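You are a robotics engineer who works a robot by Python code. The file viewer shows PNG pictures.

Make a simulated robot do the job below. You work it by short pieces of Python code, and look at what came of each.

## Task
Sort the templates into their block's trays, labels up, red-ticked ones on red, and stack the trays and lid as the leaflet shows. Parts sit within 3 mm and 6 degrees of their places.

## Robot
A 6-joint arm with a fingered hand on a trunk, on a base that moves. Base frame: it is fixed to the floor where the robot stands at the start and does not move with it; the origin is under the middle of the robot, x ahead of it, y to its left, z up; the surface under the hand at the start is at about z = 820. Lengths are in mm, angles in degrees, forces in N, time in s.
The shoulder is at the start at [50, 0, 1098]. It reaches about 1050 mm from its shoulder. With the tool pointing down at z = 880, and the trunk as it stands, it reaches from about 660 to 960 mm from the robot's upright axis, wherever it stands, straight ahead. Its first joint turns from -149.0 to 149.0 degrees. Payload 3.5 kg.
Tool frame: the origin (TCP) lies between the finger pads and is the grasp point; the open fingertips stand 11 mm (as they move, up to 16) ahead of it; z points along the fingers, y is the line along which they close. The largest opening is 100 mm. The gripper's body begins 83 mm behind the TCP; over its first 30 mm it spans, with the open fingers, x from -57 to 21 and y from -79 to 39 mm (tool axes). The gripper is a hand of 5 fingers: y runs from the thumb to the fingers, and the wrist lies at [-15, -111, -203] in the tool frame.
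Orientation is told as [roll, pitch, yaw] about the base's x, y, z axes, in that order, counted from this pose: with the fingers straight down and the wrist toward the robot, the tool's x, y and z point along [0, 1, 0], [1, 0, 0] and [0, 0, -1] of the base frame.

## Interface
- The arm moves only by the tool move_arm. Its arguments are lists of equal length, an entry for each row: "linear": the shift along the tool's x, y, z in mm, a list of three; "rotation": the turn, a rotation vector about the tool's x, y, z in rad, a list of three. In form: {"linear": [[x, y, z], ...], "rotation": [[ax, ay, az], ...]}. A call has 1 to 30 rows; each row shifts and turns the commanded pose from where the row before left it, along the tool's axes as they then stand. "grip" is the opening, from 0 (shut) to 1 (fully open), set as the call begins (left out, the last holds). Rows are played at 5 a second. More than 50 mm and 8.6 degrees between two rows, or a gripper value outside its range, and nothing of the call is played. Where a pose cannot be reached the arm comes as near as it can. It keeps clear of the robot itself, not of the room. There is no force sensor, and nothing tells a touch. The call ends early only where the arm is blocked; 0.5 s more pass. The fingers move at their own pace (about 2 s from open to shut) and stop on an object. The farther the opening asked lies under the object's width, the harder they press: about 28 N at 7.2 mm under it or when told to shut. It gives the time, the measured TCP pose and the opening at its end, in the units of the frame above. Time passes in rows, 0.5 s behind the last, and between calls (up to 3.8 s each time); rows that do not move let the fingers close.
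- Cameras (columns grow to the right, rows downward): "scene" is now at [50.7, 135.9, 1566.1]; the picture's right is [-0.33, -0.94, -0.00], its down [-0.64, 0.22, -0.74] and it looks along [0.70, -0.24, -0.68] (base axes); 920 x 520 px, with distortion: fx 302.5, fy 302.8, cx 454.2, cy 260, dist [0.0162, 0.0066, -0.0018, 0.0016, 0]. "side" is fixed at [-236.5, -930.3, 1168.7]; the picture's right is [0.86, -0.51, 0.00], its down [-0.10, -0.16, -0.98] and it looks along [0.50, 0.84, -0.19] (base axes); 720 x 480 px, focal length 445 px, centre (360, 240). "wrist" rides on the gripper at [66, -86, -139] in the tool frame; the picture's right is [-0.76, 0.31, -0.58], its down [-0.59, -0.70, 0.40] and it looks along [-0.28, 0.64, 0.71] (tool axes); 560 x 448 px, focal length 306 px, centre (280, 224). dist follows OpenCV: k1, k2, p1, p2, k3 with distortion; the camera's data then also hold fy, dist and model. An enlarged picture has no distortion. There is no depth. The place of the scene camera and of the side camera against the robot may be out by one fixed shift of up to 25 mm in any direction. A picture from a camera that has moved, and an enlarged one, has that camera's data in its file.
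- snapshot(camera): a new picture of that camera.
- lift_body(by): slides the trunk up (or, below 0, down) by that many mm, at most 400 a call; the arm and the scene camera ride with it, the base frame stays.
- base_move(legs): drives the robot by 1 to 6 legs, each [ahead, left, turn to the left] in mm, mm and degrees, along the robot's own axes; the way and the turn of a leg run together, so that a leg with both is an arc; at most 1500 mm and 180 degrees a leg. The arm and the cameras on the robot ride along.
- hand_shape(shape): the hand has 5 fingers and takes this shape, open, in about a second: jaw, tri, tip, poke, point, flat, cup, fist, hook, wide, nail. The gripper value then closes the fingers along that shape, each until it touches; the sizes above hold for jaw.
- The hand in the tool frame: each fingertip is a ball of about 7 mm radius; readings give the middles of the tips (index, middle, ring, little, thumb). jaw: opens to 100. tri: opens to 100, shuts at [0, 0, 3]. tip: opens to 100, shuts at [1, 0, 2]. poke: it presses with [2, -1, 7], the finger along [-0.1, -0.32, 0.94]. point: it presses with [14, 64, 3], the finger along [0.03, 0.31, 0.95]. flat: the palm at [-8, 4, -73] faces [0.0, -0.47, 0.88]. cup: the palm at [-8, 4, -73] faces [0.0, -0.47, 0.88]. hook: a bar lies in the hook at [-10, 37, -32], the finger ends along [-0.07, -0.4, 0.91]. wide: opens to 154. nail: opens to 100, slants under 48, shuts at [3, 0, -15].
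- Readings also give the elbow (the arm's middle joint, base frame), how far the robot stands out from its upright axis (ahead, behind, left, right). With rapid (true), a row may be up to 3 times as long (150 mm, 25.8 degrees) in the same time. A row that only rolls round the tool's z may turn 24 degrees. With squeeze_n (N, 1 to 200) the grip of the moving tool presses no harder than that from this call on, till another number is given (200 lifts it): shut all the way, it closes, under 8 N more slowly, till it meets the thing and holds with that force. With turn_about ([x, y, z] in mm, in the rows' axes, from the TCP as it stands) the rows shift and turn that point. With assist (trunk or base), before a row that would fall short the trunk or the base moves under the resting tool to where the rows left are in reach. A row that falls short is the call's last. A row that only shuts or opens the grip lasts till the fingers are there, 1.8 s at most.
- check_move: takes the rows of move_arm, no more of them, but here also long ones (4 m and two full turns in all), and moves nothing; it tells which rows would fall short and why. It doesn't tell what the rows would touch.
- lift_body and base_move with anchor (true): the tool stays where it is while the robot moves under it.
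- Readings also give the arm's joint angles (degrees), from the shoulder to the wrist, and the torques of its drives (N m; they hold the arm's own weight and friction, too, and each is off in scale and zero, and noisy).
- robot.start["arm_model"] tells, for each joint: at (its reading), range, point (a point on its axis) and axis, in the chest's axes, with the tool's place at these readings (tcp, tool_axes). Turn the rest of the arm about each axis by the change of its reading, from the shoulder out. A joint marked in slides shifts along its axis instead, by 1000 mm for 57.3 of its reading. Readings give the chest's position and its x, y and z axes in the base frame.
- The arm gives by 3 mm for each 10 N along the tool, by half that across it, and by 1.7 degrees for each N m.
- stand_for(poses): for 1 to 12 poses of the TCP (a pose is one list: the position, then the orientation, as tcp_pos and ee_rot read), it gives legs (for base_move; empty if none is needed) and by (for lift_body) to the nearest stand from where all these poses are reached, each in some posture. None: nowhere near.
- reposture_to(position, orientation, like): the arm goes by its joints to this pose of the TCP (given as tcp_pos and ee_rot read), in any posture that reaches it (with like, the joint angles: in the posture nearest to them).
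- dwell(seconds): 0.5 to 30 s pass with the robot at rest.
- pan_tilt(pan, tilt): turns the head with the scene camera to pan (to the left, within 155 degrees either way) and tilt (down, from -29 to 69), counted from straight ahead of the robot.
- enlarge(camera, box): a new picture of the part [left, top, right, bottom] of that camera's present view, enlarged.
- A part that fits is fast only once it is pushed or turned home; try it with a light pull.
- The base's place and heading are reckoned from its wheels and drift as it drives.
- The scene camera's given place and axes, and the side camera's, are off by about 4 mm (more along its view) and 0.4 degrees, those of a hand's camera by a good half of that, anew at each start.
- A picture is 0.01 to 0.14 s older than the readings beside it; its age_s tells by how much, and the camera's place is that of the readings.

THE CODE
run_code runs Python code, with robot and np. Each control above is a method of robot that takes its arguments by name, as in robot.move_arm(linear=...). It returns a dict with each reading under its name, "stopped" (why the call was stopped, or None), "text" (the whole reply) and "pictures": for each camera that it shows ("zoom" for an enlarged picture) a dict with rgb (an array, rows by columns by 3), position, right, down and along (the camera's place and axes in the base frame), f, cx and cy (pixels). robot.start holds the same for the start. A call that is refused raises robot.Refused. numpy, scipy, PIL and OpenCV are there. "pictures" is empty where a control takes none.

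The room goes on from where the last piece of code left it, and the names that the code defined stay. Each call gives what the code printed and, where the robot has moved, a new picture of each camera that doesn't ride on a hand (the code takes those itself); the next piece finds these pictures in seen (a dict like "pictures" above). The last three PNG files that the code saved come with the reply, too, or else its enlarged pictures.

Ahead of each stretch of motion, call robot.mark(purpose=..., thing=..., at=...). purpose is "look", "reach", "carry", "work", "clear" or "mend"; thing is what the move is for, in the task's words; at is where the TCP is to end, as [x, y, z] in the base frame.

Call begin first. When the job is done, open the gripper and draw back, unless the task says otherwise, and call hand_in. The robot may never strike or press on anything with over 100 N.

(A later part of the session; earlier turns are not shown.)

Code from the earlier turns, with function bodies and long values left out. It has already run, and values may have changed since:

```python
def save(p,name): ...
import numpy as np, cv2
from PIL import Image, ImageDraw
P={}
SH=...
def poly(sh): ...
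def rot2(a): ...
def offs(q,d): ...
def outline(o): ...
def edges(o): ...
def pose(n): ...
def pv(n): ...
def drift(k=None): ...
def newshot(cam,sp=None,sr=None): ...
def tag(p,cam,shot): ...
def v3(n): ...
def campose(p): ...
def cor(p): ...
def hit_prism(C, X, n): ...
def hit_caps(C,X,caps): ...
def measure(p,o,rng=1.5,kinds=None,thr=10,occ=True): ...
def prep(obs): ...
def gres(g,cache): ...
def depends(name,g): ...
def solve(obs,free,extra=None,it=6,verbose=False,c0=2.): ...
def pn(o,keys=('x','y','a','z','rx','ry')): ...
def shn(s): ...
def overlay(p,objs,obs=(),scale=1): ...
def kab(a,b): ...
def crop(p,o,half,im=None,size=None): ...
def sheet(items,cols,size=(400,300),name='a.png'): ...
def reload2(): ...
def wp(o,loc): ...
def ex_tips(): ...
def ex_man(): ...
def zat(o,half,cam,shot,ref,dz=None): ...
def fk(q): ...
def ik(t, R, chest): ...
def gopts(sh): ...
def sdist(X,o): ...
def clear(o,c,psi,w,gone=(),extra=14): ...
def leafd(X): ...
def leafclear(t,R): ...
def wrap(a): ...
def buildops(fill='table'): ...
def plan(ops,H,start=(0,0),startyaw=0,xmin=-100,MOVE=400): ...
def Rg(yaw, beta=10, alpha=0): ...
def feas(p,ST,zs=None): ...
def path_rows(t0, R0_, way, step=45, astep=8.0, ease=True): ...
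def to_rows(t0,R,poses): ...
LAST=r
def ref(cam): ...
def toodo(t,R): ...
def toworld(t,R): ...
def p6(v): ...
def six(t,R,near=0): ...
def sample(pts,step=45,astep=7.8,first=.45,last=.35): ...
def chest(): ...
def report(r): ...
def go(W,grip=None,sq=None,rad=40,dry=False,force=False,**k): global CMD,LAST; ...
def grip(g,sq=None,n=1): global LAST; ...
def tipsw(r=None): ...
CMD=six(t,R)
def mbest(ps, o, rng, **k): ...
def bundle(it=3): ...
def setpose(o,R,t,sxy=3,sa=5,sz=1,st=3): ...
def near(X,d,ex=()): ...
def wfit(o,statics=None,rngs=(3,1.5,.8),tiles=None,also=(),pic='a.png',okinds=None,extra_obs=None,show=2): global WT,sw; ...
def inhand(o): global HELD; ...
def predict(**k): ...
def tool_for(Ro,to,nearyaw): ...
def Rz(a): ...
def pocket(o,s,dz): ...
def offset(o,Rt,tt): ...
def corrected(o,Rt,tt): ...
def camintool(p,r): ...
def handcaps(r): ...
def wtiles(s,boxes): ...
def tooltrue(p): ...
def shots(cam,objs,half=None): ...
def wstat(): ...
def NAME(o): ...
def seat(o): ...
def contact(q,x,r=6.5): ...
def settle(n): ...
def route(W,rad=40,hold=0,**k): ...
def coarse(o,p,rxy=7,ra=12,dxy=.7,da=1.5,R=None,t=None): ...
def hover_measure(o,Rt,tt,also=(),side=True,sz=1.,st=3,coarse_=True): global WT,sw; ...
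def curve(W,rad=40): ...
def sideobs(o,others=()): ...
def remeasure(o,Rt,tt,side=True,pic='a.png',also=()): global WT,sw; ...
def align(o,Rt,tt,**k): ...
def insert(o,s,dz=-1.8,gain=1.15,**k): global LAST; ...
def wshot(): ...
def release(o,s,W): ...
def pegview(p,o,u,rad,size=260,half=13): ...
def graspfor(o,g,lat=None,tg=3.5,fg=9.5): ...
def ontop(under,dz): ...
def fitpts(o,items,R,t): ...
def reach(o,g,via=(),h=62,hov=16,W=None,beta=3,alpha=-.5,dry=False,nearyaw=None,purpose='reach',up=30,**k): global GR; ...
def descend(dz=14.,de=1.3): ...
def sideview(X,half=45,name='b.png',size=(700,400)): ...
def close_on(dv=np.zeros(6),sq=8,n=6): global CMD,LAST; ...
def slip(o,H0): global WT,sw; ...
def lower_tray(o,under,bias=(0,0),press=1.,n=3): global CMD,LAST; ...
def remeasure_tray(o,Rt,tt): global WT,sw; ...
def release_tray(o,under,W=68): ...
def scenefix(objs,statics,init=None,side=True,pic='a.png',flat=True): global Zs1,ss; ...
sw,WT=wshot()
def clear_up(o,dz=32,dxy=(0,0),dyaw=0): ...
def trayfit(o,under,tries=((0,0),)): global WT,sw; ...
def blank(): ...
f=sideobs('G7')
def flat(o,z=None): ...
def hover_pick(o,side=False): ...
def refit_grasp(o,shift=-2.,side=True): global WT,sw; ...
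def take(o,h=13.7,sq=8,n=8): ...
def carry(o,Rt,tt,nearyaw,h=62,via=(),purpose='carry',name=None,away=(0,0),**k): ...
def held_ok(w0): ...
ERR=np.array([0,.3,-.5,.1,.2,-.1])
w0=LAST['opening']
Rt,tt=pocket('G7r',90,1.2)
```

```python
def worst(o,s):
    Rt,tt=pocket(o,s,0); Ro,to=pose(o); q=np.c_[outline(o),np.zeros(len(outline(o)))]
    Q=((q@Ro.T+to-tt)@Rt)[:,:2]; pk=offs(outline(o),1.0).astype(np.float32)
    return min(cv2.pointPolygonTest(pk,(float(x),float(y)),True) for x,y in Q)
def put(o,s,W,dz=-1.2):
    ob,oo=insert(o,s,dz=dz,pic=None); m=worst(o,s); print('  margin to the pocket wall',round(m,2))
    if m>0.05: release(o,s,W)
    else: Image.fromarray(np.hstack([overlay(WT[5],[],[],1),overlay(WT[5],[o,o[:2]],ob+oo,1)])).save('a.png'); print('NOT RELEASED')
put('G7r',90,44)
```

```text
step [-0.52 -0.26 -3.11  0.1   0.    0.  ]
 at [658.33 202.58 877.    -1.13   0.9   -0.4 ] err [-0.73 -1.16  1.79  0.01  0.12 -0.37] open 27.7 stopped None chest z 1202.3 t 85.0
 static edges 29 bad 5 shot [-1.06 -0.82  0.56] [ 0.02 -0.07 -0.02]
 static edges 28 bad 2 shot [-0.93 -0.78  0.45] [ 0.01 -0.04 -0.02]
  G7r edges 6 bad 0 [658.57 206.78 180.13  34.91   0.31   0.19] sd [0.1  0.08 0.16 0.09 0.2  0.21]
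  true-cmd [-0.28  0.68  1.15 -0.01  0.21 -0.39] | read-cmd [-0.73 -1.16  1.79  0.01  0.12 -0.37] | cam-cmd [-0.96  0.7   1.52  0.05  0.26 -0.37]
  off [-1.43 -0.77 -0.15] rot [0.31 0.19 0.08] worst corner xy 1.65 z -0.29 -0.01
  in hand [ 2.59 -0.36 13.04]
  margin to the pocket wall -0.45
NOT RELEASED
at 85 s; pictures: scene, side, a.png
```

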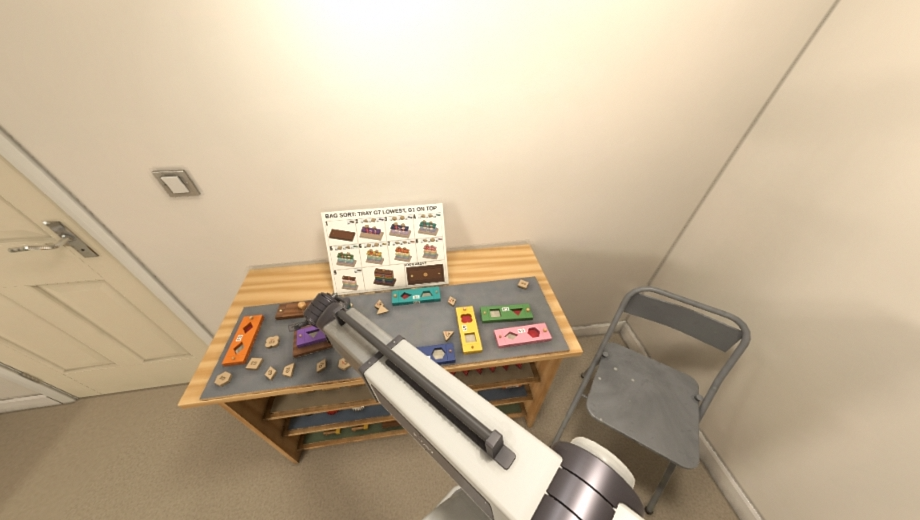

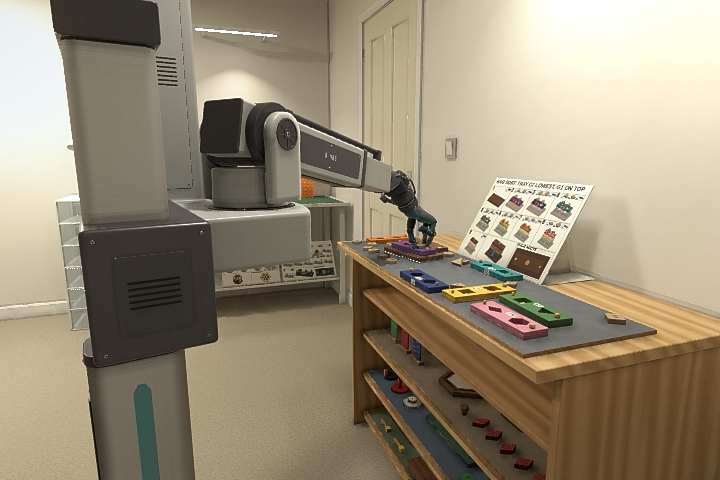

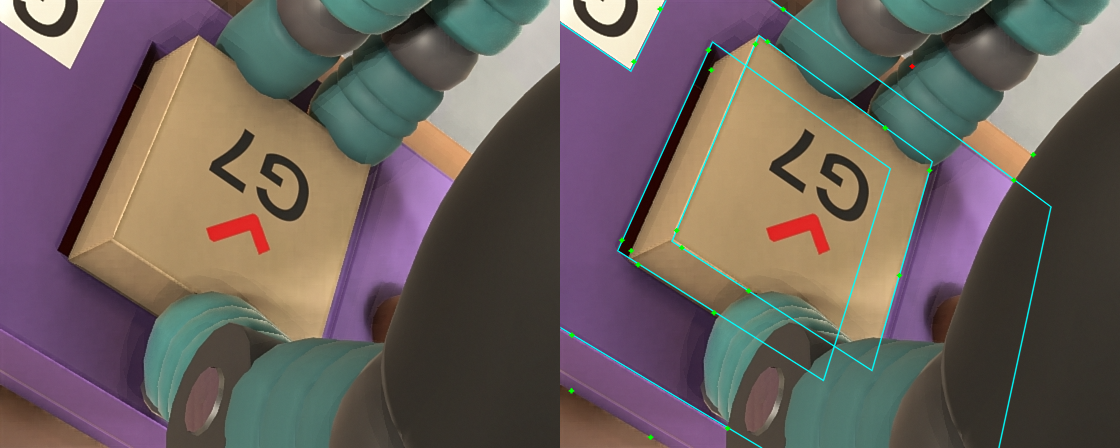

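```python
E0=np.array([.1,.4])
def nudge(o,s,up=1.,down=-1.2,gain=1.):
    global LAST,CMD
    Rt,tt=pocket(o,s,0); Ro,to=pose(o); Ro2=Rz(wrap(pv(o[:2])[2]+s-pv(o)[2]))@Ro; d=corrected(o,Ro2,tt)-CMD; d[:2]*=gain; d[2]=0
    a=CMD+d+[0,0,up,0,0,0]; b=CMD+d+[0,0,up+down,0,0,0]; print('step',b-CMD)
    lin,rot=to_rows(*p6(CMD),[p6(a),p6(a),p6(b)]); LAST=robot.move_arm(linear=lin,rotation=rot); CMD=b; report(LAST)
    ob,oo=remeasure(o,Rt,tt,pic=None); m=worst(o,s); print('  margin to the pocket wall',round(m,2))
    Image.fromarray(np.hstack([overlay(WT[5],[],[],1),overlay(WT[5],[o,o[:2]],ob+oo,1)])).save('a.png'); return m
m=nudge('G7r',90,1.5,-1.5,.9)
if m>.05: release('G7r',90,44)
```

```text
step [ 1.29  0.69  0.   -0.08  0.    0.  ]
 at [659.43 203.38 877.8   -1.13   0.9   -0.3 ] err [-0.92 -1.05  2.59  0.09  0.12 -0.27] open 27.3 stopped None chest z 1202.2 t 85.8
 static edges 28 bad 4 shot [-1.03 -0.65  0.69] [ 0.03 -0.09  0.04]
 static edges 29 bad 2 shot [-0.79 -0.61  0.57] [ 0.03 -0.03  0.04]
  G7r edges 6 bad 0 [ 659.63  207.05 -180.05   34.58    0.5    -0.08] sd [0.1  0.08 0.15 0.1  0.21 0.2 ]
  true-cmd [-0.53  0.37  1.18  0.09  0.2  -0.28] | read-cmd [-0.92 -1.05  2.59  0.09  0.12 -0.27] | cam-cmd [-1.2   0.5   0.92  0.1   0.16 -0.32]
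  off [-0.38 -0.5  -0.49] rot [ 0.5  -0.08 -0.1 ] worst corner xy 0.67 z -0.65 -0.32
  in hand [ 2.48 -0.31 13.4 ]
  margin to the pocket wall 0.47
 at [660.63 204.48 875.9   -1.23   1.    -0.4 ] err [ 0.28  0.05  0.69 -0.01  0.22 -0.37] open 47.0 stopped None chest z 1202.2 t 87.3
 tips [[8.1, 29.3, 4.2], [-9.6, 29.1, 3.9], [-0.3, -32.0, 1.9]]
 static edges 29 bad 2 shot [-0.45 -0.4  -0.04] [ 0.11 -0.07  0.08]
  G7r edges 4 bad 0 [ 659.97  207.58 -180.13   23.35   -0.47    0.36] sd [0.09 0.08 0.14 0.07 0.2  0.18]
  true-cmd [ 0.04  0.8  -0.28 -0.01  0.31 -0.3 ] | read-cmd [ 0.28  0.05  0.69 -0.01  0.22 -0.37] | cam-cmd [-0.03  1.13 -1.25  0.07  0.13 -0.36]
  off [ 0.02 -0.23  0.29] rot [-0.47  0.36  0.01] worst corner xy 0.23 z 0.05 0.52
at 87 s; pictures: scene, side, a.png
```

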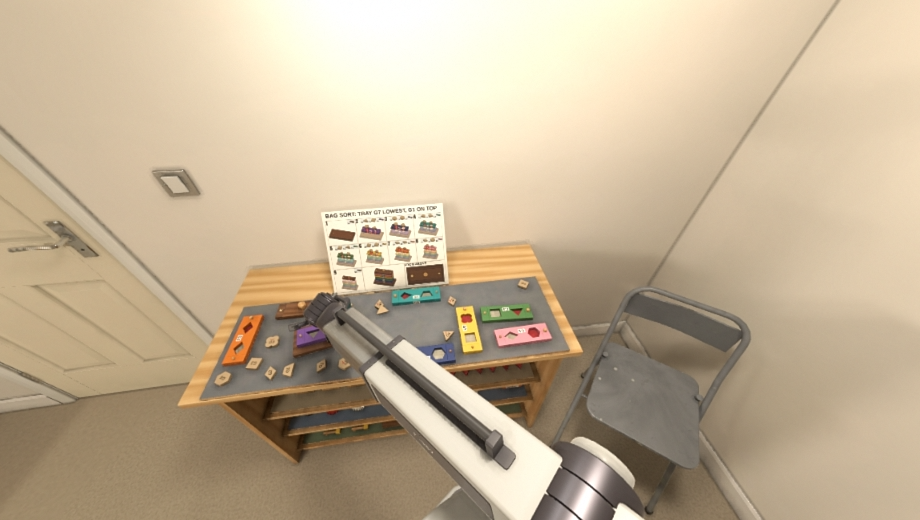

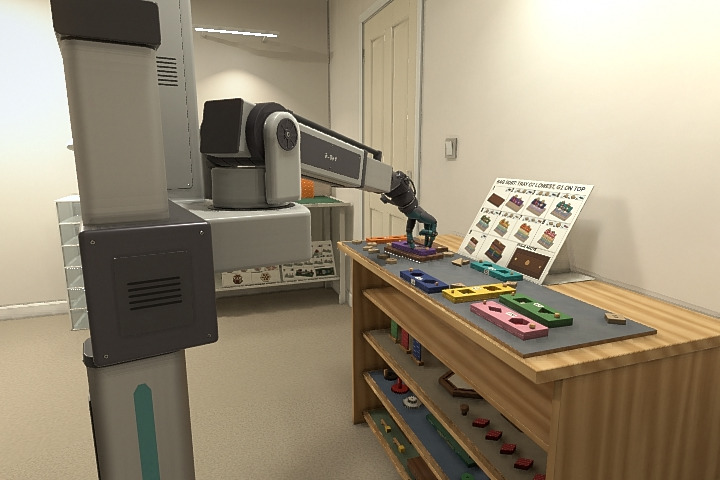

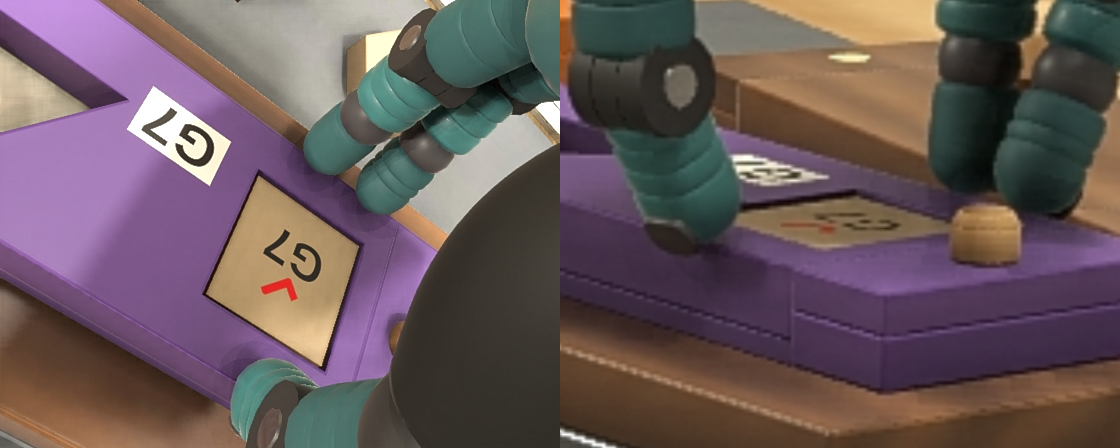

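```python
seat('G7r'); flat('G7',19)
Rw,tw=pose('G7w'); q=poly('tr'); foot=Rw@np.array([0,q[0,1],0])+tw; ev=Rw[:,1]; ew=Rw[:,2]; yawT=np.degrees(np.arctan2(ev[1],ev[0])); eh=np.r_[rot2(yawT)@[1,0],0]
print(foot,yawT,foot+28*ev+6.5*ew)
FT=np.array([-.25,41.7,3.5])
def fingers_at(s,z,beta=1):
    R=Rg(yawT,beta,0); c=np.r_[foot[:2],P['z0']]+eh*s+[0,0,z]; return np.r_[c-R@FT,yawT,beta,0]
ERR=np.array([0,.4,-.3,.1,.2,-.2])
v=fingers_at(27,32)-ERR; robot.mark(purpose='mend',thing=NAME('G7w'),at=toodo(v[:3],np.eye(3))[0].round(1).tolist())
up=CMD+[0,0,28,0,0,0]; ov=v.copy(); ov[2]=up[2]-5
go([up,ov,v],grip=70,rad=25,hold=1)
setpose('G7w',Rw,tw,1,1,.3,1); f=sideobs('G7w'); ob,oo=wfit('G7w',extra_obs=f); wstat(); print(LAST['fingertips'],LAST['opening'])
def tips_in(o):
    t,R=tooltrue(WT[0]); Ro,to=pose(o); return (t+np.array(LAST['fingertips'])[[0,1,4]]@R.T-to)@Ro
print(tips_in('G7w'),q[2]); sideview(np.array([700,65,850.]),60);
```

```text
[693.79  65.73 828.41] -1.5260407230371102 [714.73  65.16 848.1 ]
6 rows r 591..622 j6 -50..-43 j7 25..40 leaflet 91
 at [678.89  64.8  862.2   -1.63   0.9    0.  ] err [-0.22 -1.23 -1.95 -0.01  0.1  -0.2 ] open 69.6 stopped None chest z 1202.2 t 89.2
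 static edges 32 bad 2 shot [-0.63 -1.42  0.06] [ 0.04  0.02 -0.01]
  G7w edges 3 bad 0 [701.99  65.58 -91.65   4.72  -0.95 -30.22] sd [0.09 0.08 0.14 0.08 0.3  0.35]
  true-cmd [ 0.61  0.4  -1.86 -0.05  0.03 -0.17] | read-cmd [-0.22 -1.23 -1.95 -0.01  0.1  -0.2 ] | cam-cmd [-0.07 -0.5  -1.91 -0.06 -0.02 -0.22]
[[9.7, 41.2, 4.3], [-8.8, 42.7, 4.0], [-24.5, -16.5, -40.3], [-33.5, -16.1, -49.5], [-0.1, -42.3, 2.9]] 69.6
[[ -9.8   28.81  11.87]
 [  8.7   30.38  11.59]
 [ -0.03 -42.54  55.28]] [ 0.   18.73]
at 89 s; pictures: scene, side, a.png, b.png
```

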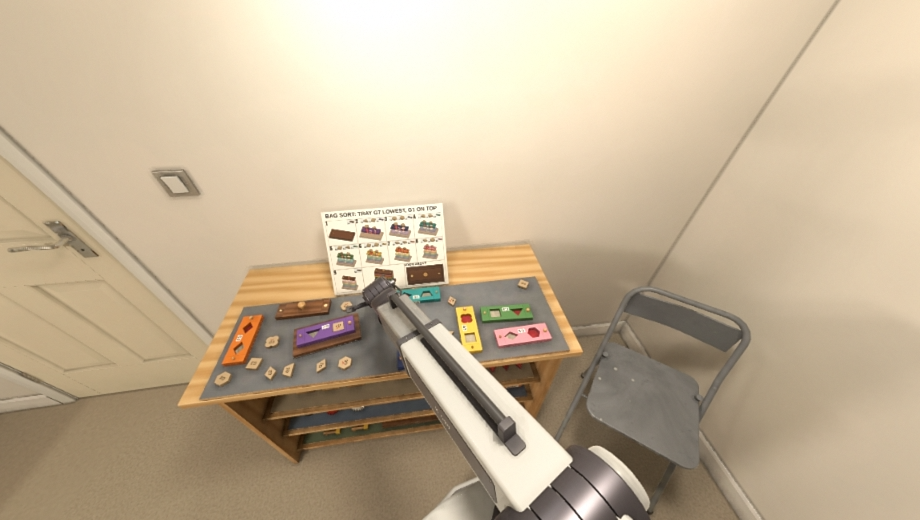

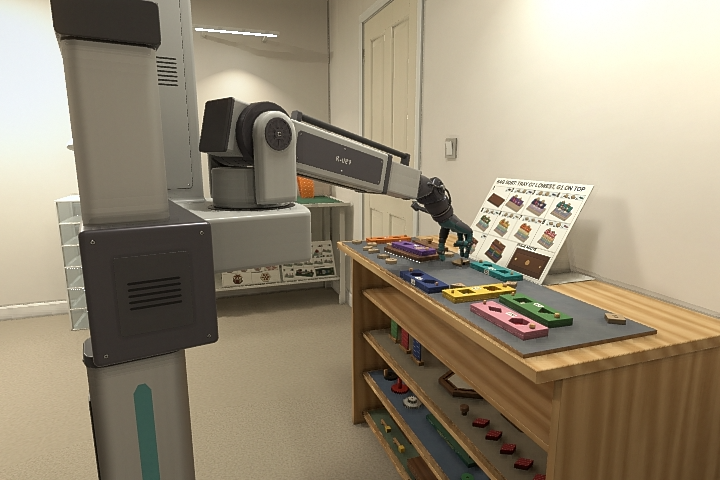

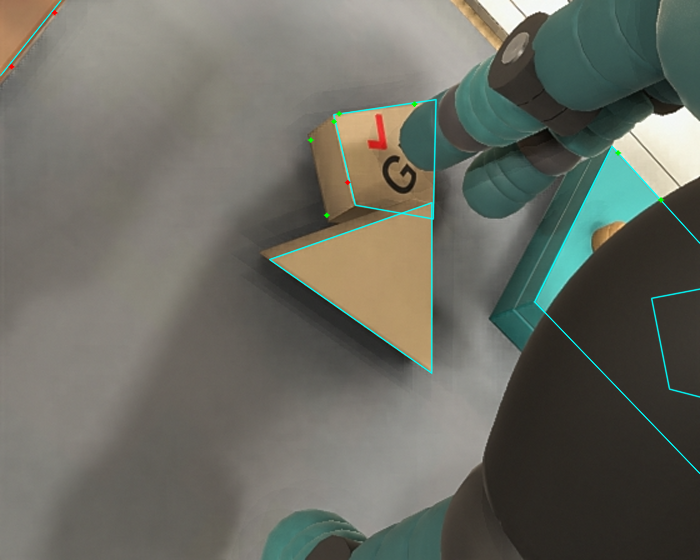

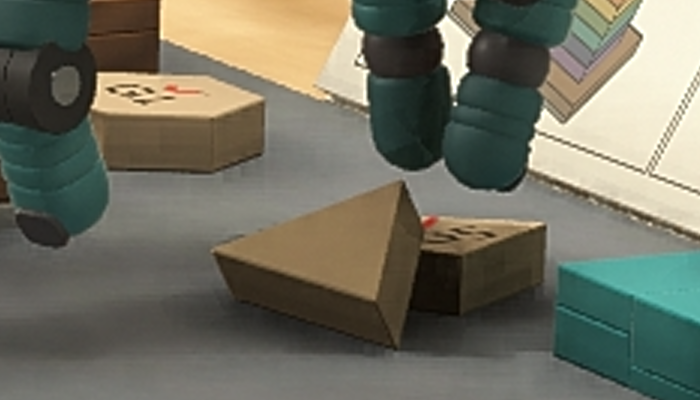

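```python
ERR=np.array([.4,.7,-.6,0,.1,-.2])
go([fingers_at(26.5,22)-ERR,fingers_at(23.5,19.8)-ERR],rad=2,step=6,hold=1)
setpose('G7w',*pose('G7w'),1,1,.3,1); f=sideobs('G7w'); ob,oo=wfit('G7w',extra_obs=f); wstat(); print(tips_in('G7w'))
t,R=tooltrue(WT[0]); c=t+R@FT; print('s,z',(c-foot)@eh,c[2]-P['z0']); sideview(np.array([700,65,850.]),60);
```

```text
4 rows r 595..596 j6 -42..-42 j7 26..26 leaflet 87
 at [674.79  66.   851.1   -1.63   0.9   -0.1 ] err [-0.42  0.17 -1.15 -0.11 -0.   -0.3 ] open 69.6 stopped None chest z 1202.2 t 90.3
 static edges 27 bad 1 shot [-0.74 -0.76 -0.39] [ 0.1  -0.03 -0.09]
  G7w edges 3 bad 0 [702.06  65.67 -91.71   4.71  -1.   -30.46] sd [0.1  0.08 0.15 0.07 0.3  0.34]
  true-cmd [-0.51  0.9  -0.58 -0.21  0.02 -0.24] | read-cmd [-0.42  0.17 -1.15 -0.11 -0.   -0.3 ] | cam-cmd [-0.29 -0.21 -0.2  -0.04  0.03 -0.24]
[[ -9.84  19.11   5.22]
 [  8.65  20.69   4.95]
 [ -0.07 -52.1   48.85]]
s,z 22.582096999660045 19.85184512491469
at 90 s; pictures: scene, side, a.png, b.png
```

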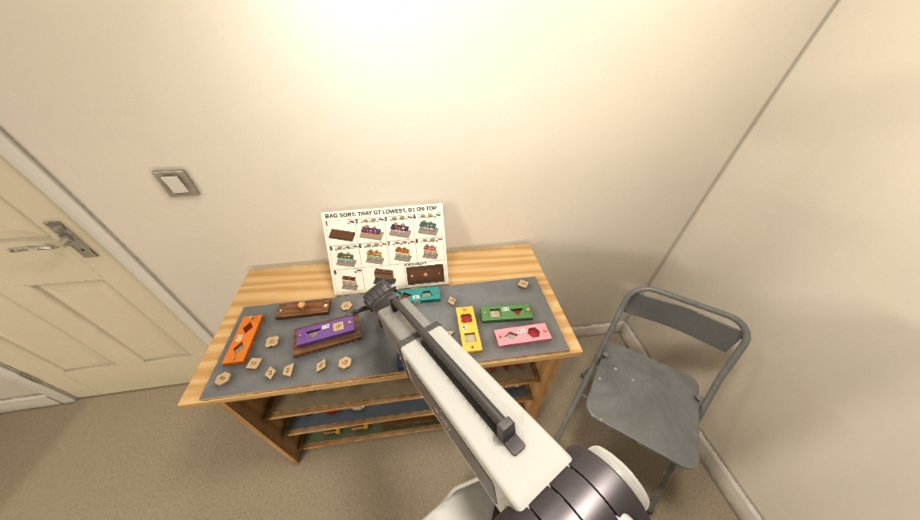

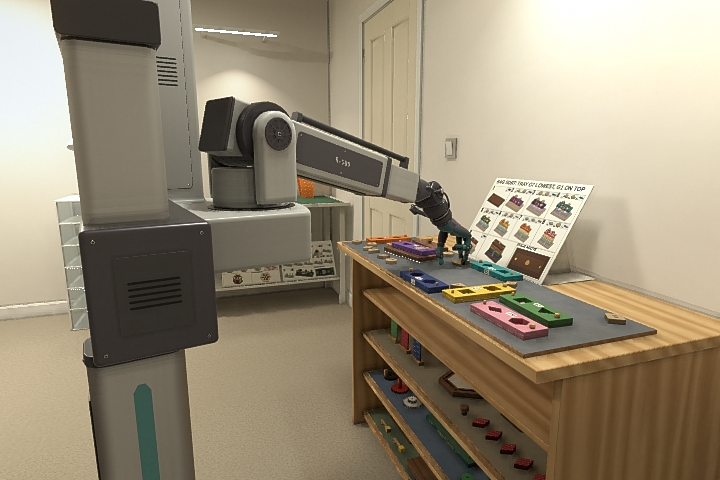

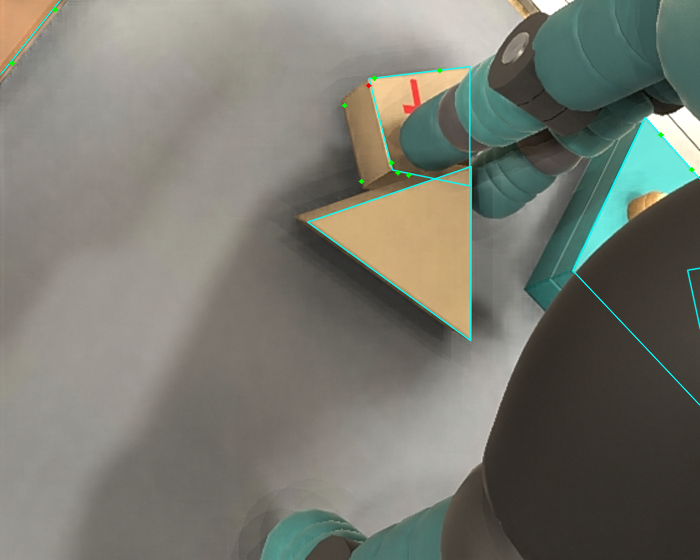

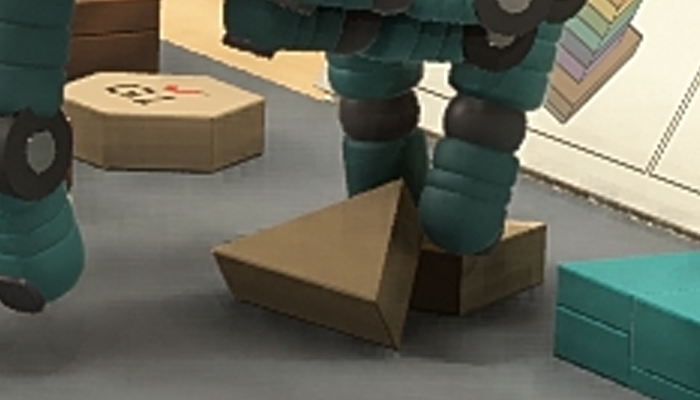

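```python
ERR=np.array([-.2,.8,-.6,-.1,0,-.2])
pts=[(20.5,19.8),(18.7,20.1),(16,21.8),(12.3,23.7),(7.5,25.5),(2.5,26.3)]
go([fingers_at(s,z)-ERR for s,z in pts],rad=1,step=2.5,first=.6,last=.6)
sw,WT=wshot(); save(WT[2],'a.png'); sideview(np.array([690,65,848.]),60);
```

```text
10 rows r 574..593 j6 -42..-42 j7 26..27 leaflet 89
 at [654.39  65.57 859.3   -1.63   0.9   -0.1 ] err [-0.43 -0.71  0.55 -0.21 -0.1  -0.3 ] open 69.6 stopped None chest z 1202.2 t 92.5
at 93 s; pictures: scene, side, a.png, b.png
```

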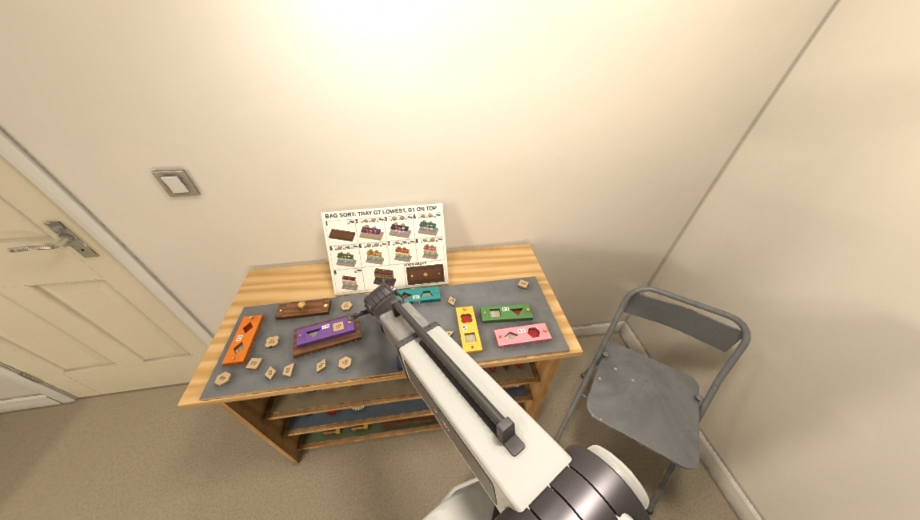

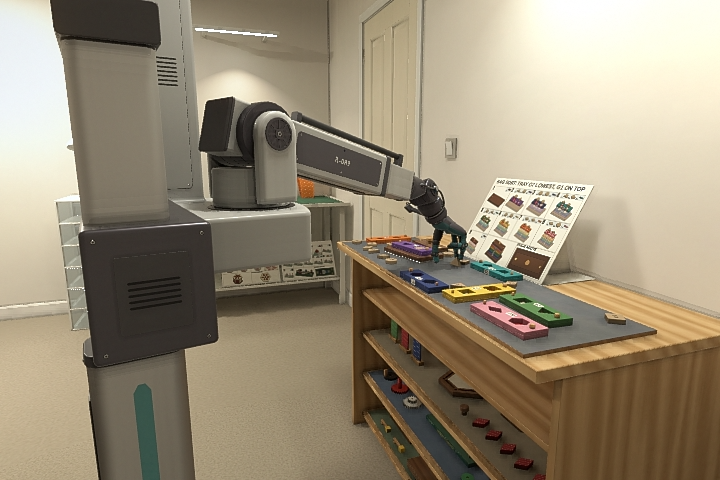

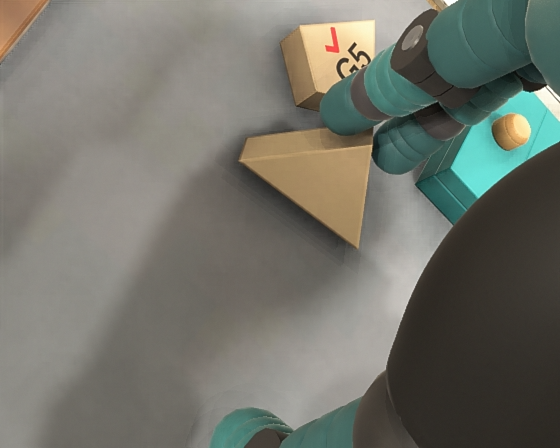

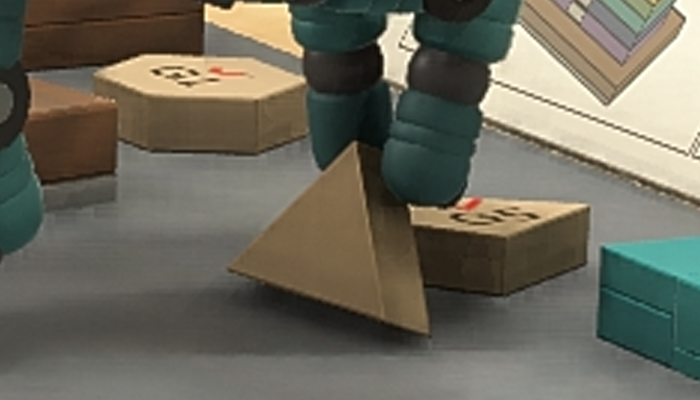

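```python
pts=[(-3,25.5),(-10,24.3),(-20,23.5),(-29,23)]
go([fingers_at(s,z)-ERR for s,z in pts],rad=1,step=4,first=.6,last=.6,hold=1)
sw,WT=wshot(); save(WT[2],'a.png'); sideview(np.array([670,65,848.]),60);
```

```text
9 rows r 546..572 j6 -42..-41 j7 27..29 leaflet 111
 at [623.19  67.44 855.    -1.63   0.9   -0.1 ] err [-0.14  0.31 -0.45 -0.21 -0.1  -0.3 ] open 69.7 stopped None chest z 1202.2 t 94.8
at 95 s; pictures: scene, side, a.png, b.png
```

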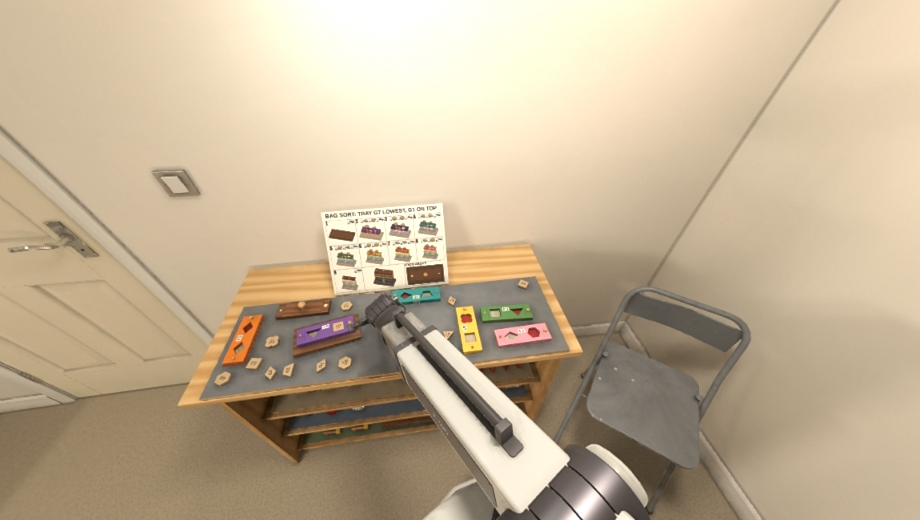

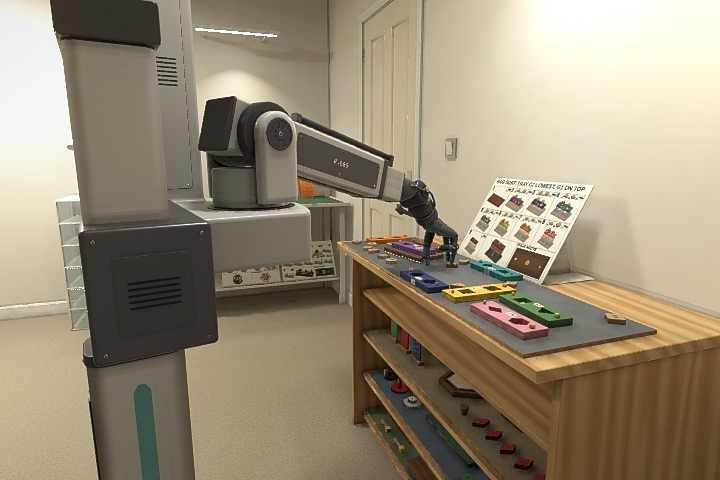

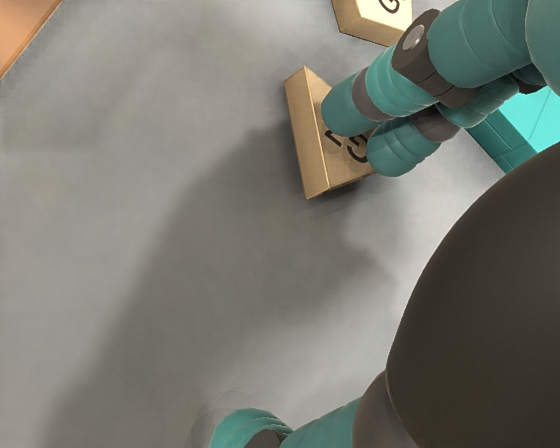

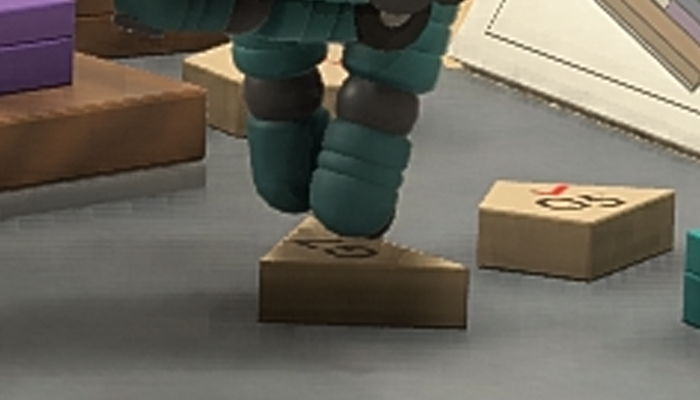

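```python
setpose('G7w',Rz(88.5),np.array([669,66,P['z0']]))
wfit(None,statics=near(CMD,260,['G7w']),tiles=WT,pic=None)
R,t=coarse('G7w',WT[2],9,12,.7,1.5); setpose('G7w',R,t,3,5,1e-3,1e-3); f=sideobs('G7w'); ob,oo=wfit('G7w',tiles=WT,extra_obs=f,rngs=(2,1,.8))
assert len(oo)>=2 and len(f(.6))>=3
ERR=np.array([0,.4,-.8,0,.1,-.2])
c,yaw,W=graspfor('G7w',217); GR=('G7w',217,{},3,0.3)
v=np.r_[c,P['z0']+31,yaw,3,.3]-ERR; robot.mark(purpose='mend',thing=NAME('G7w'),at=[*c.round(1),842])
m=(CMD+v)/2; m[2]=P['z0']+40; go([CMD+[0,0,8,0,0,0],m,v],grip=W,rad=15,hold=1)
ob=hover_pick('G7w')
```

```text
static edges 33 bad 2 shot [-0.65 -0.88 -0.18] [ 0.1  -0.13 -0.08]
  coarse 4.93 0.0 [ 0.8 -0.6  0. ]
 static edges 33 bad 2 shot [-0.52 -0.86 -0.22] [ 0.1  -0.11 -0.07]
  G7w edges 4 bad 0 [669.78  65.14  87.36   0.     0.     0.  ] sd [0.09 0.1  0.32 0.   0.   0.  ]
9 rows r 548..658 j6 -76..-43 j7 33..86 leaflet 104
 at [670.3   57.19 860.   -55.83   2.7    0.4 ] err [-0.03 -0.03 -0.16 -0.1  -0.2  -0.1 ] open 41.6 stopped None chest z 1202.2 t 97.2
 static edges 21 bad 1 shot [-0.77 -0.87  0.61] [ 0.07 -0.08 -0.05]
  G7w edges 4 bad 0 [669.81  65.14  87.64   0.     0.     0.  ] sd [0.08 0.08 0.14 0.   0.   0.  ]
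  true-cmd [ 0.92 -0.1  -0.25 -0.21 -0.16 -0.21] | read-cmd [-0.03 -0.03 -0.16 -0.1  -0.2  -0.1 ] | cam-cmd [ 0.12  0.22  0.66 -0.09 -0.22 -0.29]
at 97 s; pictures: scene, side, a.png
```

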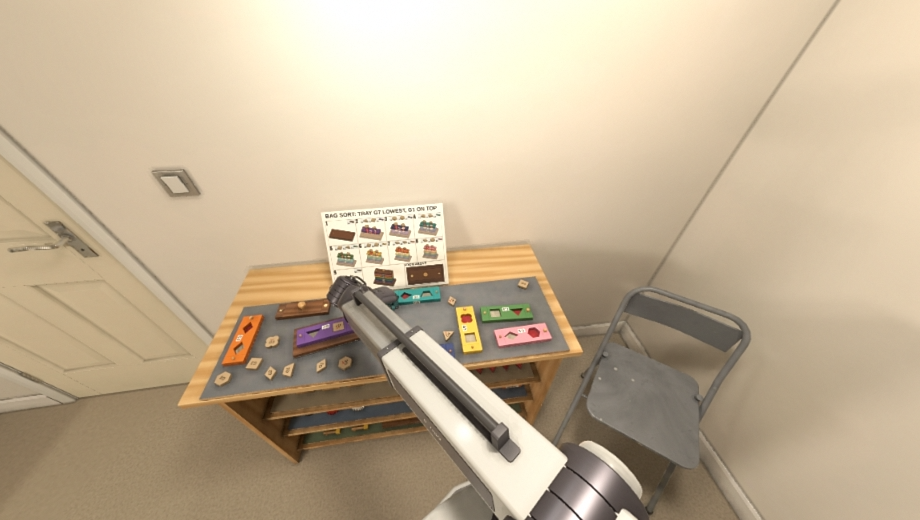

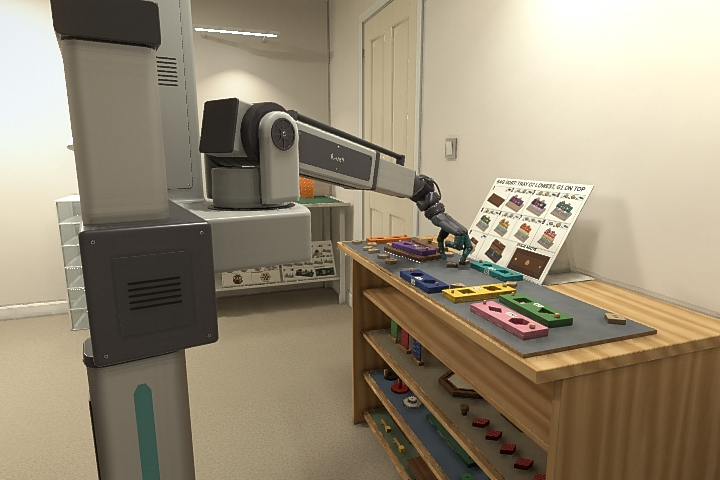

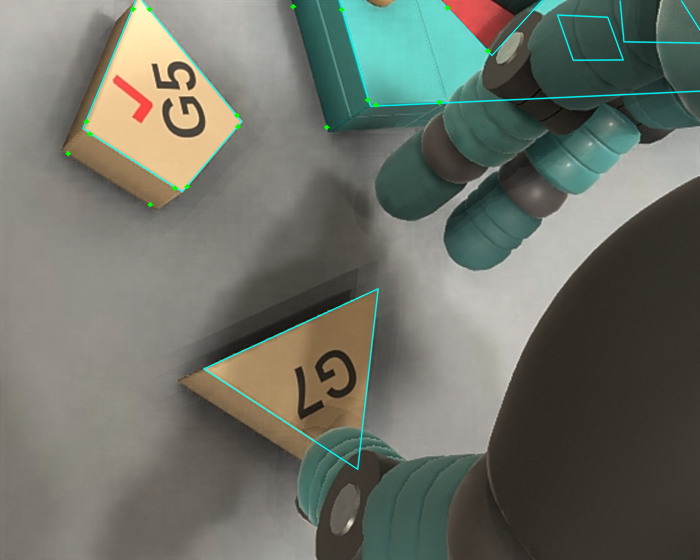

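```python
E0=np.array([.1,.3])
def blend(k=.5):
    e=(six(*tooltrue(WT[0]),CMD[3])-CMD)[:2]; return np.r_[(1-k)*(e-E0),0,0,0,0]
def descend(dz=14.,ez=-.1):
    o,g,k,beta,alpha=GR; c,yaw,W=graspfor(o,g,**k); cur=six(*tooltrue(WT[0]),CMD[3]); zb=P['z0']+pv(o)[3]
    v=CMD+np.r_[c,0,cur[3]+wrap(yaw-cur[3]),beta,alpha]-cur+blend(.3); v[2]=zb+dz-ez; print('step',v-CMD)
    go([v],step=20,hold=1); ob,oo=wfit(None,statics=near(CMD,260),pic=None); wstat()
    cur=six(*tooltrue(WT[0]),CMD[3]); print('  to grasp',cur[:2]-c,'height',round(cur[2]-zb,2)); return ob
ob,oo=take('G7w',14.0,8,11)
```

```text
step [ -0.28   0.22 -17.7    0.48   0.26   0.01]
3 rows r 659..662 j6 -75..-74 j7 86..86 leaflet 95
 at [671.2   59.09 842.4  -55.33   3.1    0.7 ] err [ 1.15  1.65 -0.06 -0.07 -0.06  0.19] open 41.6 stopped None chest z 1202.2 t 98.1
 static edges 20 bad 1 shot [-0.35 -0.43  0.84] [-0.05 -0.03 -0.12]
  true-cmd [ 1.9   1.   -0.65 -0.15 -0.11  0.02] | read-cmd [ 1.15  1.65 -0.06 -0.07 -0.06  0.19] | cam-cmd [ 1.16  1.43 -0.05 -0.11 -0.02  0.03]
  to grasp [1.55 0.82] height 13.45
 at [670.2   56.29 842.9  -55.33   2.9    0.6 ] err [ 0.15 -1.16 -0.27 -0.07 -0.26  0.09] open 15.3 stopped None chest z 1202.2 t 101.3
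 tips [[9.1, 15.7, 3.8], [-8.7, 7.4, 3.8], [1.0, -21.4, 2.9]]
 static edges 17 bad 1 shot [-1.29 -1.05 -0.05] [ 0.06 -0.13 -0.03]
  coarse 3.78 4.5 [ 3.5 -4.2  0. ]
 static edges 17 bad 1 shot [-1.36 -0.98 -0.02] [ 0.05 -0.14 -0.03]
  G7w edges 4 bad 0 [672.31  62.93  90.79   0.41  -0.29   0.74] sd [0.11 0.11 0.17 0.09 0.26 0.33]
  true-cmd [ 1.45  0.43 -0.46 -0.19 -0.15  0.01] | read-cmd [ 0.15 -1.16 -0.27 -0.07 -0.26  0.09] | cam-cmd [ 0.48  1.06 -0.16 -0.08 -0.22  0.06]
  in hand [ 4.26 -3.58 13.77]
  tips in part [[-13.2, -15.1, 9.7], [-16.2, 4.3, 10.4], [13.2, 12.2, 11.1]]
at 101 s; pictures: scene, side, a.png
```

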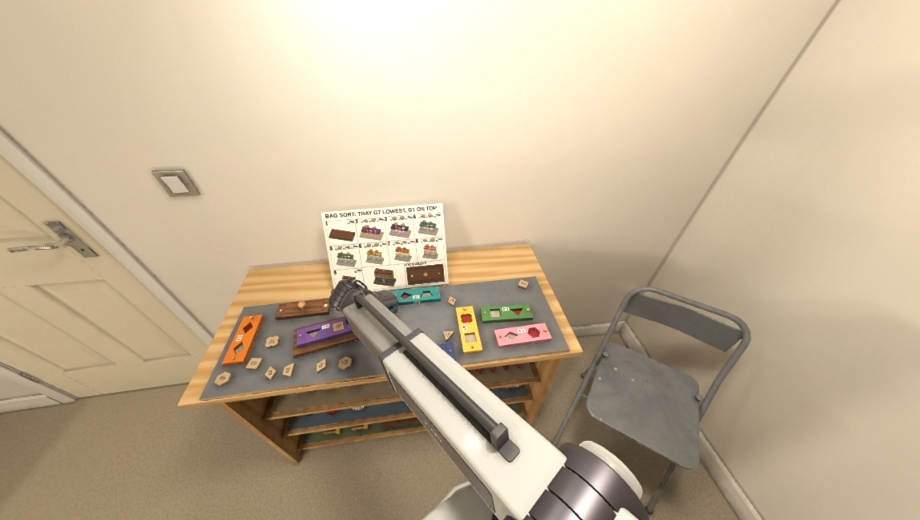

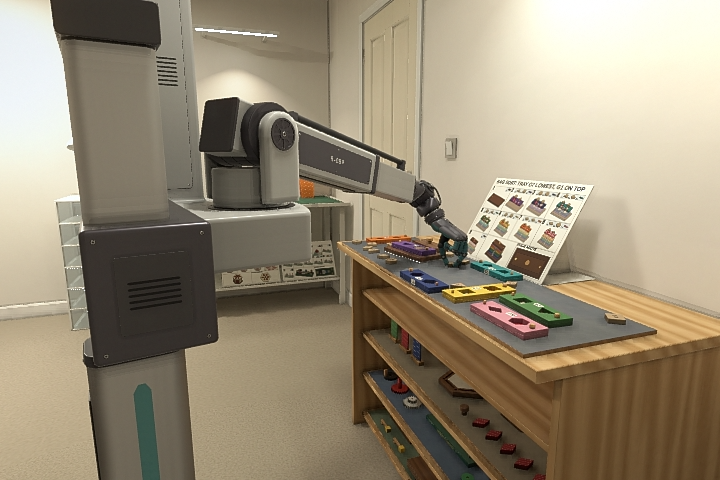

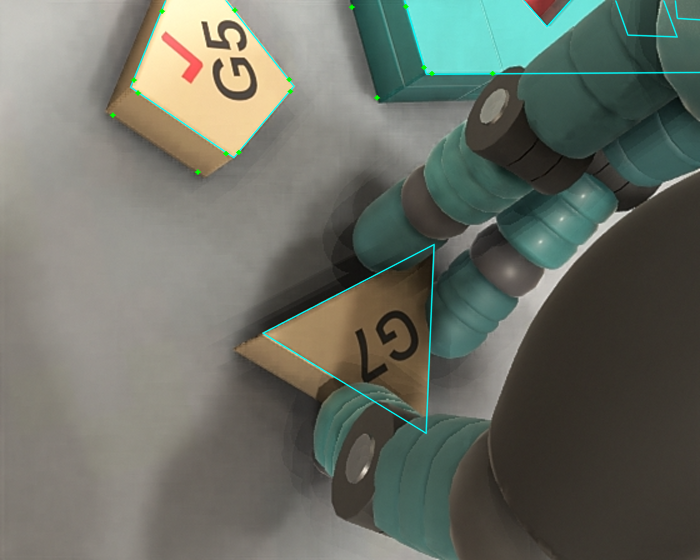

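```python
def align(o,Rt,tt,**k):
    v=corrected(o,Rt,tt)+blend(.6); print('step',v-CMD); go([v],hold=2); return remeasure(o,Rt,tt,**k)
ERR=np.array([.5,.5,-.5,-.1,-.1,-.1]); w0=LAST['opening']
Rt,tt=pocket('G7w',0,7); carry('G7w',Rt,tt,-55,h=58,hold=2,step=35); held_ok(w0)
ob,oo=hover_measure('G7w',Rt,tt)
Rt,tt=pocket('G7w',0,1.0); ob,oo=align('G7w',Rt,tt,pic=None); print(worst('G7w',0))
Image.fromarray(np.hstack([overlay(WT[5],[],[],1),overlay(WT[5],['G7w','G7'],ob+oo,1)])).save('a.png')
```

```text
10 rows r 653..754 j6 -88..-75 j7 84..98 leaflet 103
 at [658.85 277.68 884.6  -56.23   2.1    0.5 ] err [-1.32  1.23 -0.23  0.03 -0.24  0.06] open 14.7 stopped None chest z 1202.2 t 103.8
 static edges 39 bad 7 shot [-1.28 -0.95 -0.53] [-0.04 -0.13  0.01]
  coarse 4.26 0.0 [0. 0. 0.]
 static edges 38 bad 5 shot [-1.26 -1.06 -0.38] [-0.02 -0.13  0.01]
  G7w edges 4 bad 0 [661.2  283.19  90.39  42.15  -0.68   1.18] sd [0.09 0.1  0.18 0.08 0.23 0.31]
  true-cmd [ 0.21  2.32  0.1  -0.04 -0.1  -0.06] | read-cmd [-1.32  1.23 -0.23  0.03 -0.24  0.06] | cam-cmd [-0.94  2.31  0.11 -0.05 -0.15  0.01]
  off [-0.55  1.14  0.09] rot [-0.68  1.19  0.52] worst corner xy 1.43 z -0.35 0.48
  in hand [ 3.69 -3.13 14.31]
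step [ 0.26 -0.49 -6.16 -0.52 -1.36 -0.09]
1 rows r 751..751 j6 -86..-86 j7 99..99 leaflet 161
 at [659.25 276.28 878.5  -56.93   0.7    0.2 ] err [-1.18  0.32 -0.17 -0.16 -0.27 -0.15] open 14.6 stopped None chest z 1202.2 t 104.5
 static edges 36 bad 7 shot [-0.66 -0.54 -0.1 ] [-0.07 -0.05  0.09]
 static edges 36 bad 4 shot [-0.6  -0.59  0.01] [-0.06 -0.04  0.08]
  G7w edges 4 bad 0 [661.83 281.63  89.97  36.17   0.39  -0.41] sd [0.08 0.09 0.17 0.08 0.22 0.3 ]
  true-cmd [ 0.14  0.93  0.06 -0.03 -0.16 -0.2 ] | read-cmd [-1.18  0.32 -0.17 -0.16 -0.27 -0.15] | cam-cmd [-0.3   1.43  0.27 -0.06 -0.17 -0.15]
  off [ 0.09 -0.42  0.11] rot [ 0.39 -0.41  0.11] worst corner xy 0.47 z -0.03 0.32
  in hand [ 3.86 -3.24 14.16]
0.6860177015476631
at 105 s; pictures: scene, side, b.png, a.png
```

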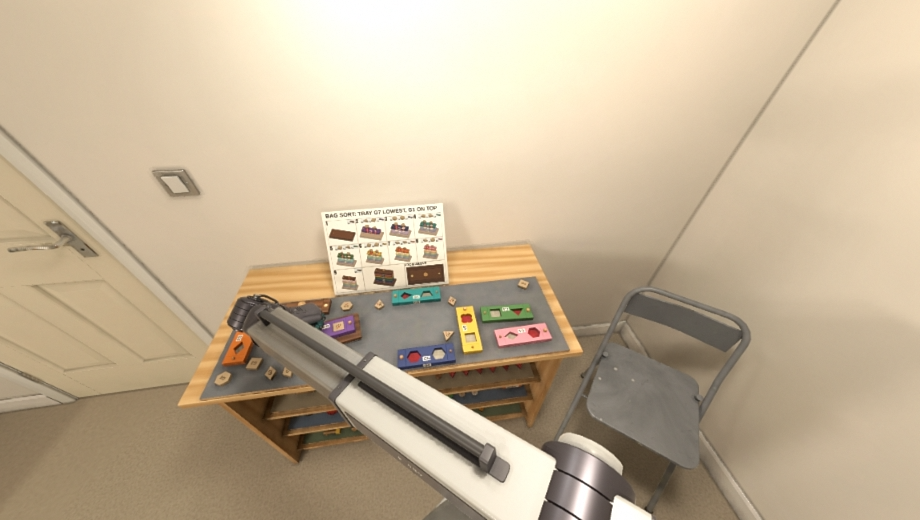

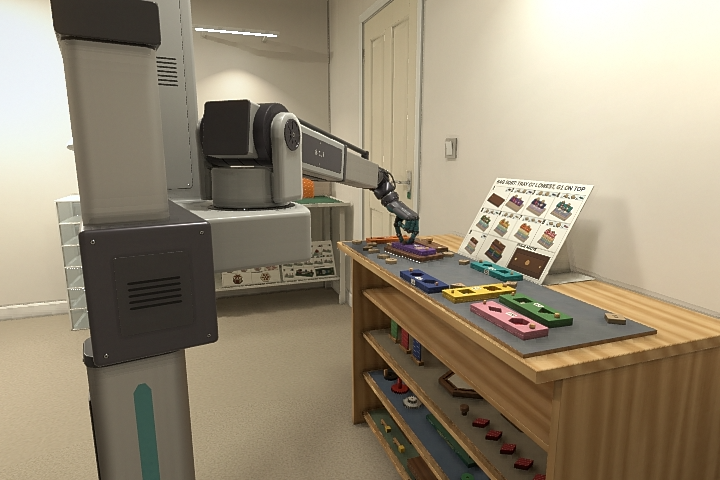

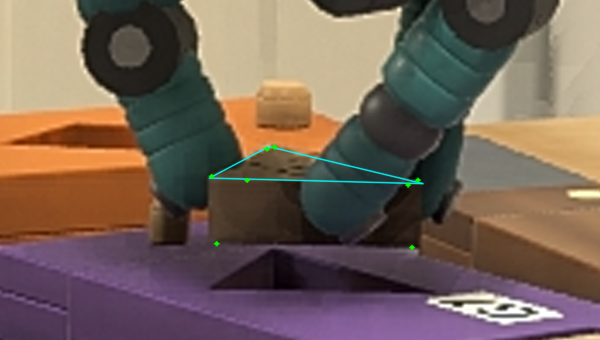

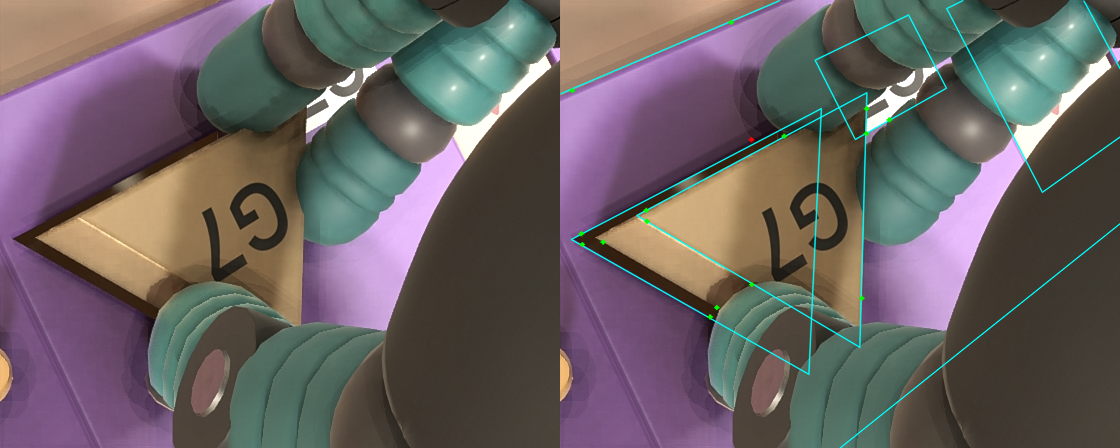

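```python
def insert(o,s,dz=-1.8,gain=1.,**k):
    global LAST,CMD
    Rt,tt=pocket(o,s,0); Ro,to=pose(o)
    Ro2=Rz(wrap(pv(o[:2])[2]+s-pv(o)[2]))@Ro; d=corrected(o,Ro2,tt)-CMD; d[:2]*=gain; d+=blend(.65)
    a=CMD+d; a[2]=CMD[2]; b=CMD+d; b[2]+=dz; print('step',b-CMD)
    ps=[a,b] if np.hypot(*d[:2])>.5 else [b]
    lin,rot=to_rows(*p6(CMD),[p6(x) for x in ps]); LAST=robot.move_arm(linear=lin,rotation=rot); CMD=b; report(LAST)
    return remeasure(o,Rt,tt,**k)
put('G7w',0,40,dz=-1.6)
```

```text
step [-0.08  0.65 -2.71 -0.11  0.    0.  ]
 at [659.05 277.58 876.3  -56.73   0.8    0.2 ] err [-1.3   0.97  0.34  0.15 -0.17 -0.15] open 14.6 stopped None chest z 1202.3 t 105.2
 static edges 37 bad 7 shot [-0.88 -1.08  0.36] [-0.03 -0.12 -0.05]
 static edges 36 bad 4 shot [-0.64 -1.16  0.51] [-0.01 -0.08 -0.06]
  G7w edges 3 bad 0 [661.36 283.11  89.36  33.89   0.9   -0.03] sd [0.08 0.1  0.16 0.08 0.22 0.3 ]
  true-cmd [-0.03  1.27  0.03  0.07 -0.14 -0.2 ] | read-cmd [-1.3   0.97  0.34  0.15 -0.17 -0.15] | cam-cmd [-1.4   2.33  0.05  0.12 -0.14 -0.11]
  off [-0.38  1.05 -1.17] rot [ 0.9  -0.02 -0.5 ] worst corner xy 1.28 z -1.5 -0.84
  in hand [ 3.94 -3.77 13.69]
  margin to the pocket wall -0.2
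NOT RELEASED
at 105 s; pictures: scene, side, a.png
```

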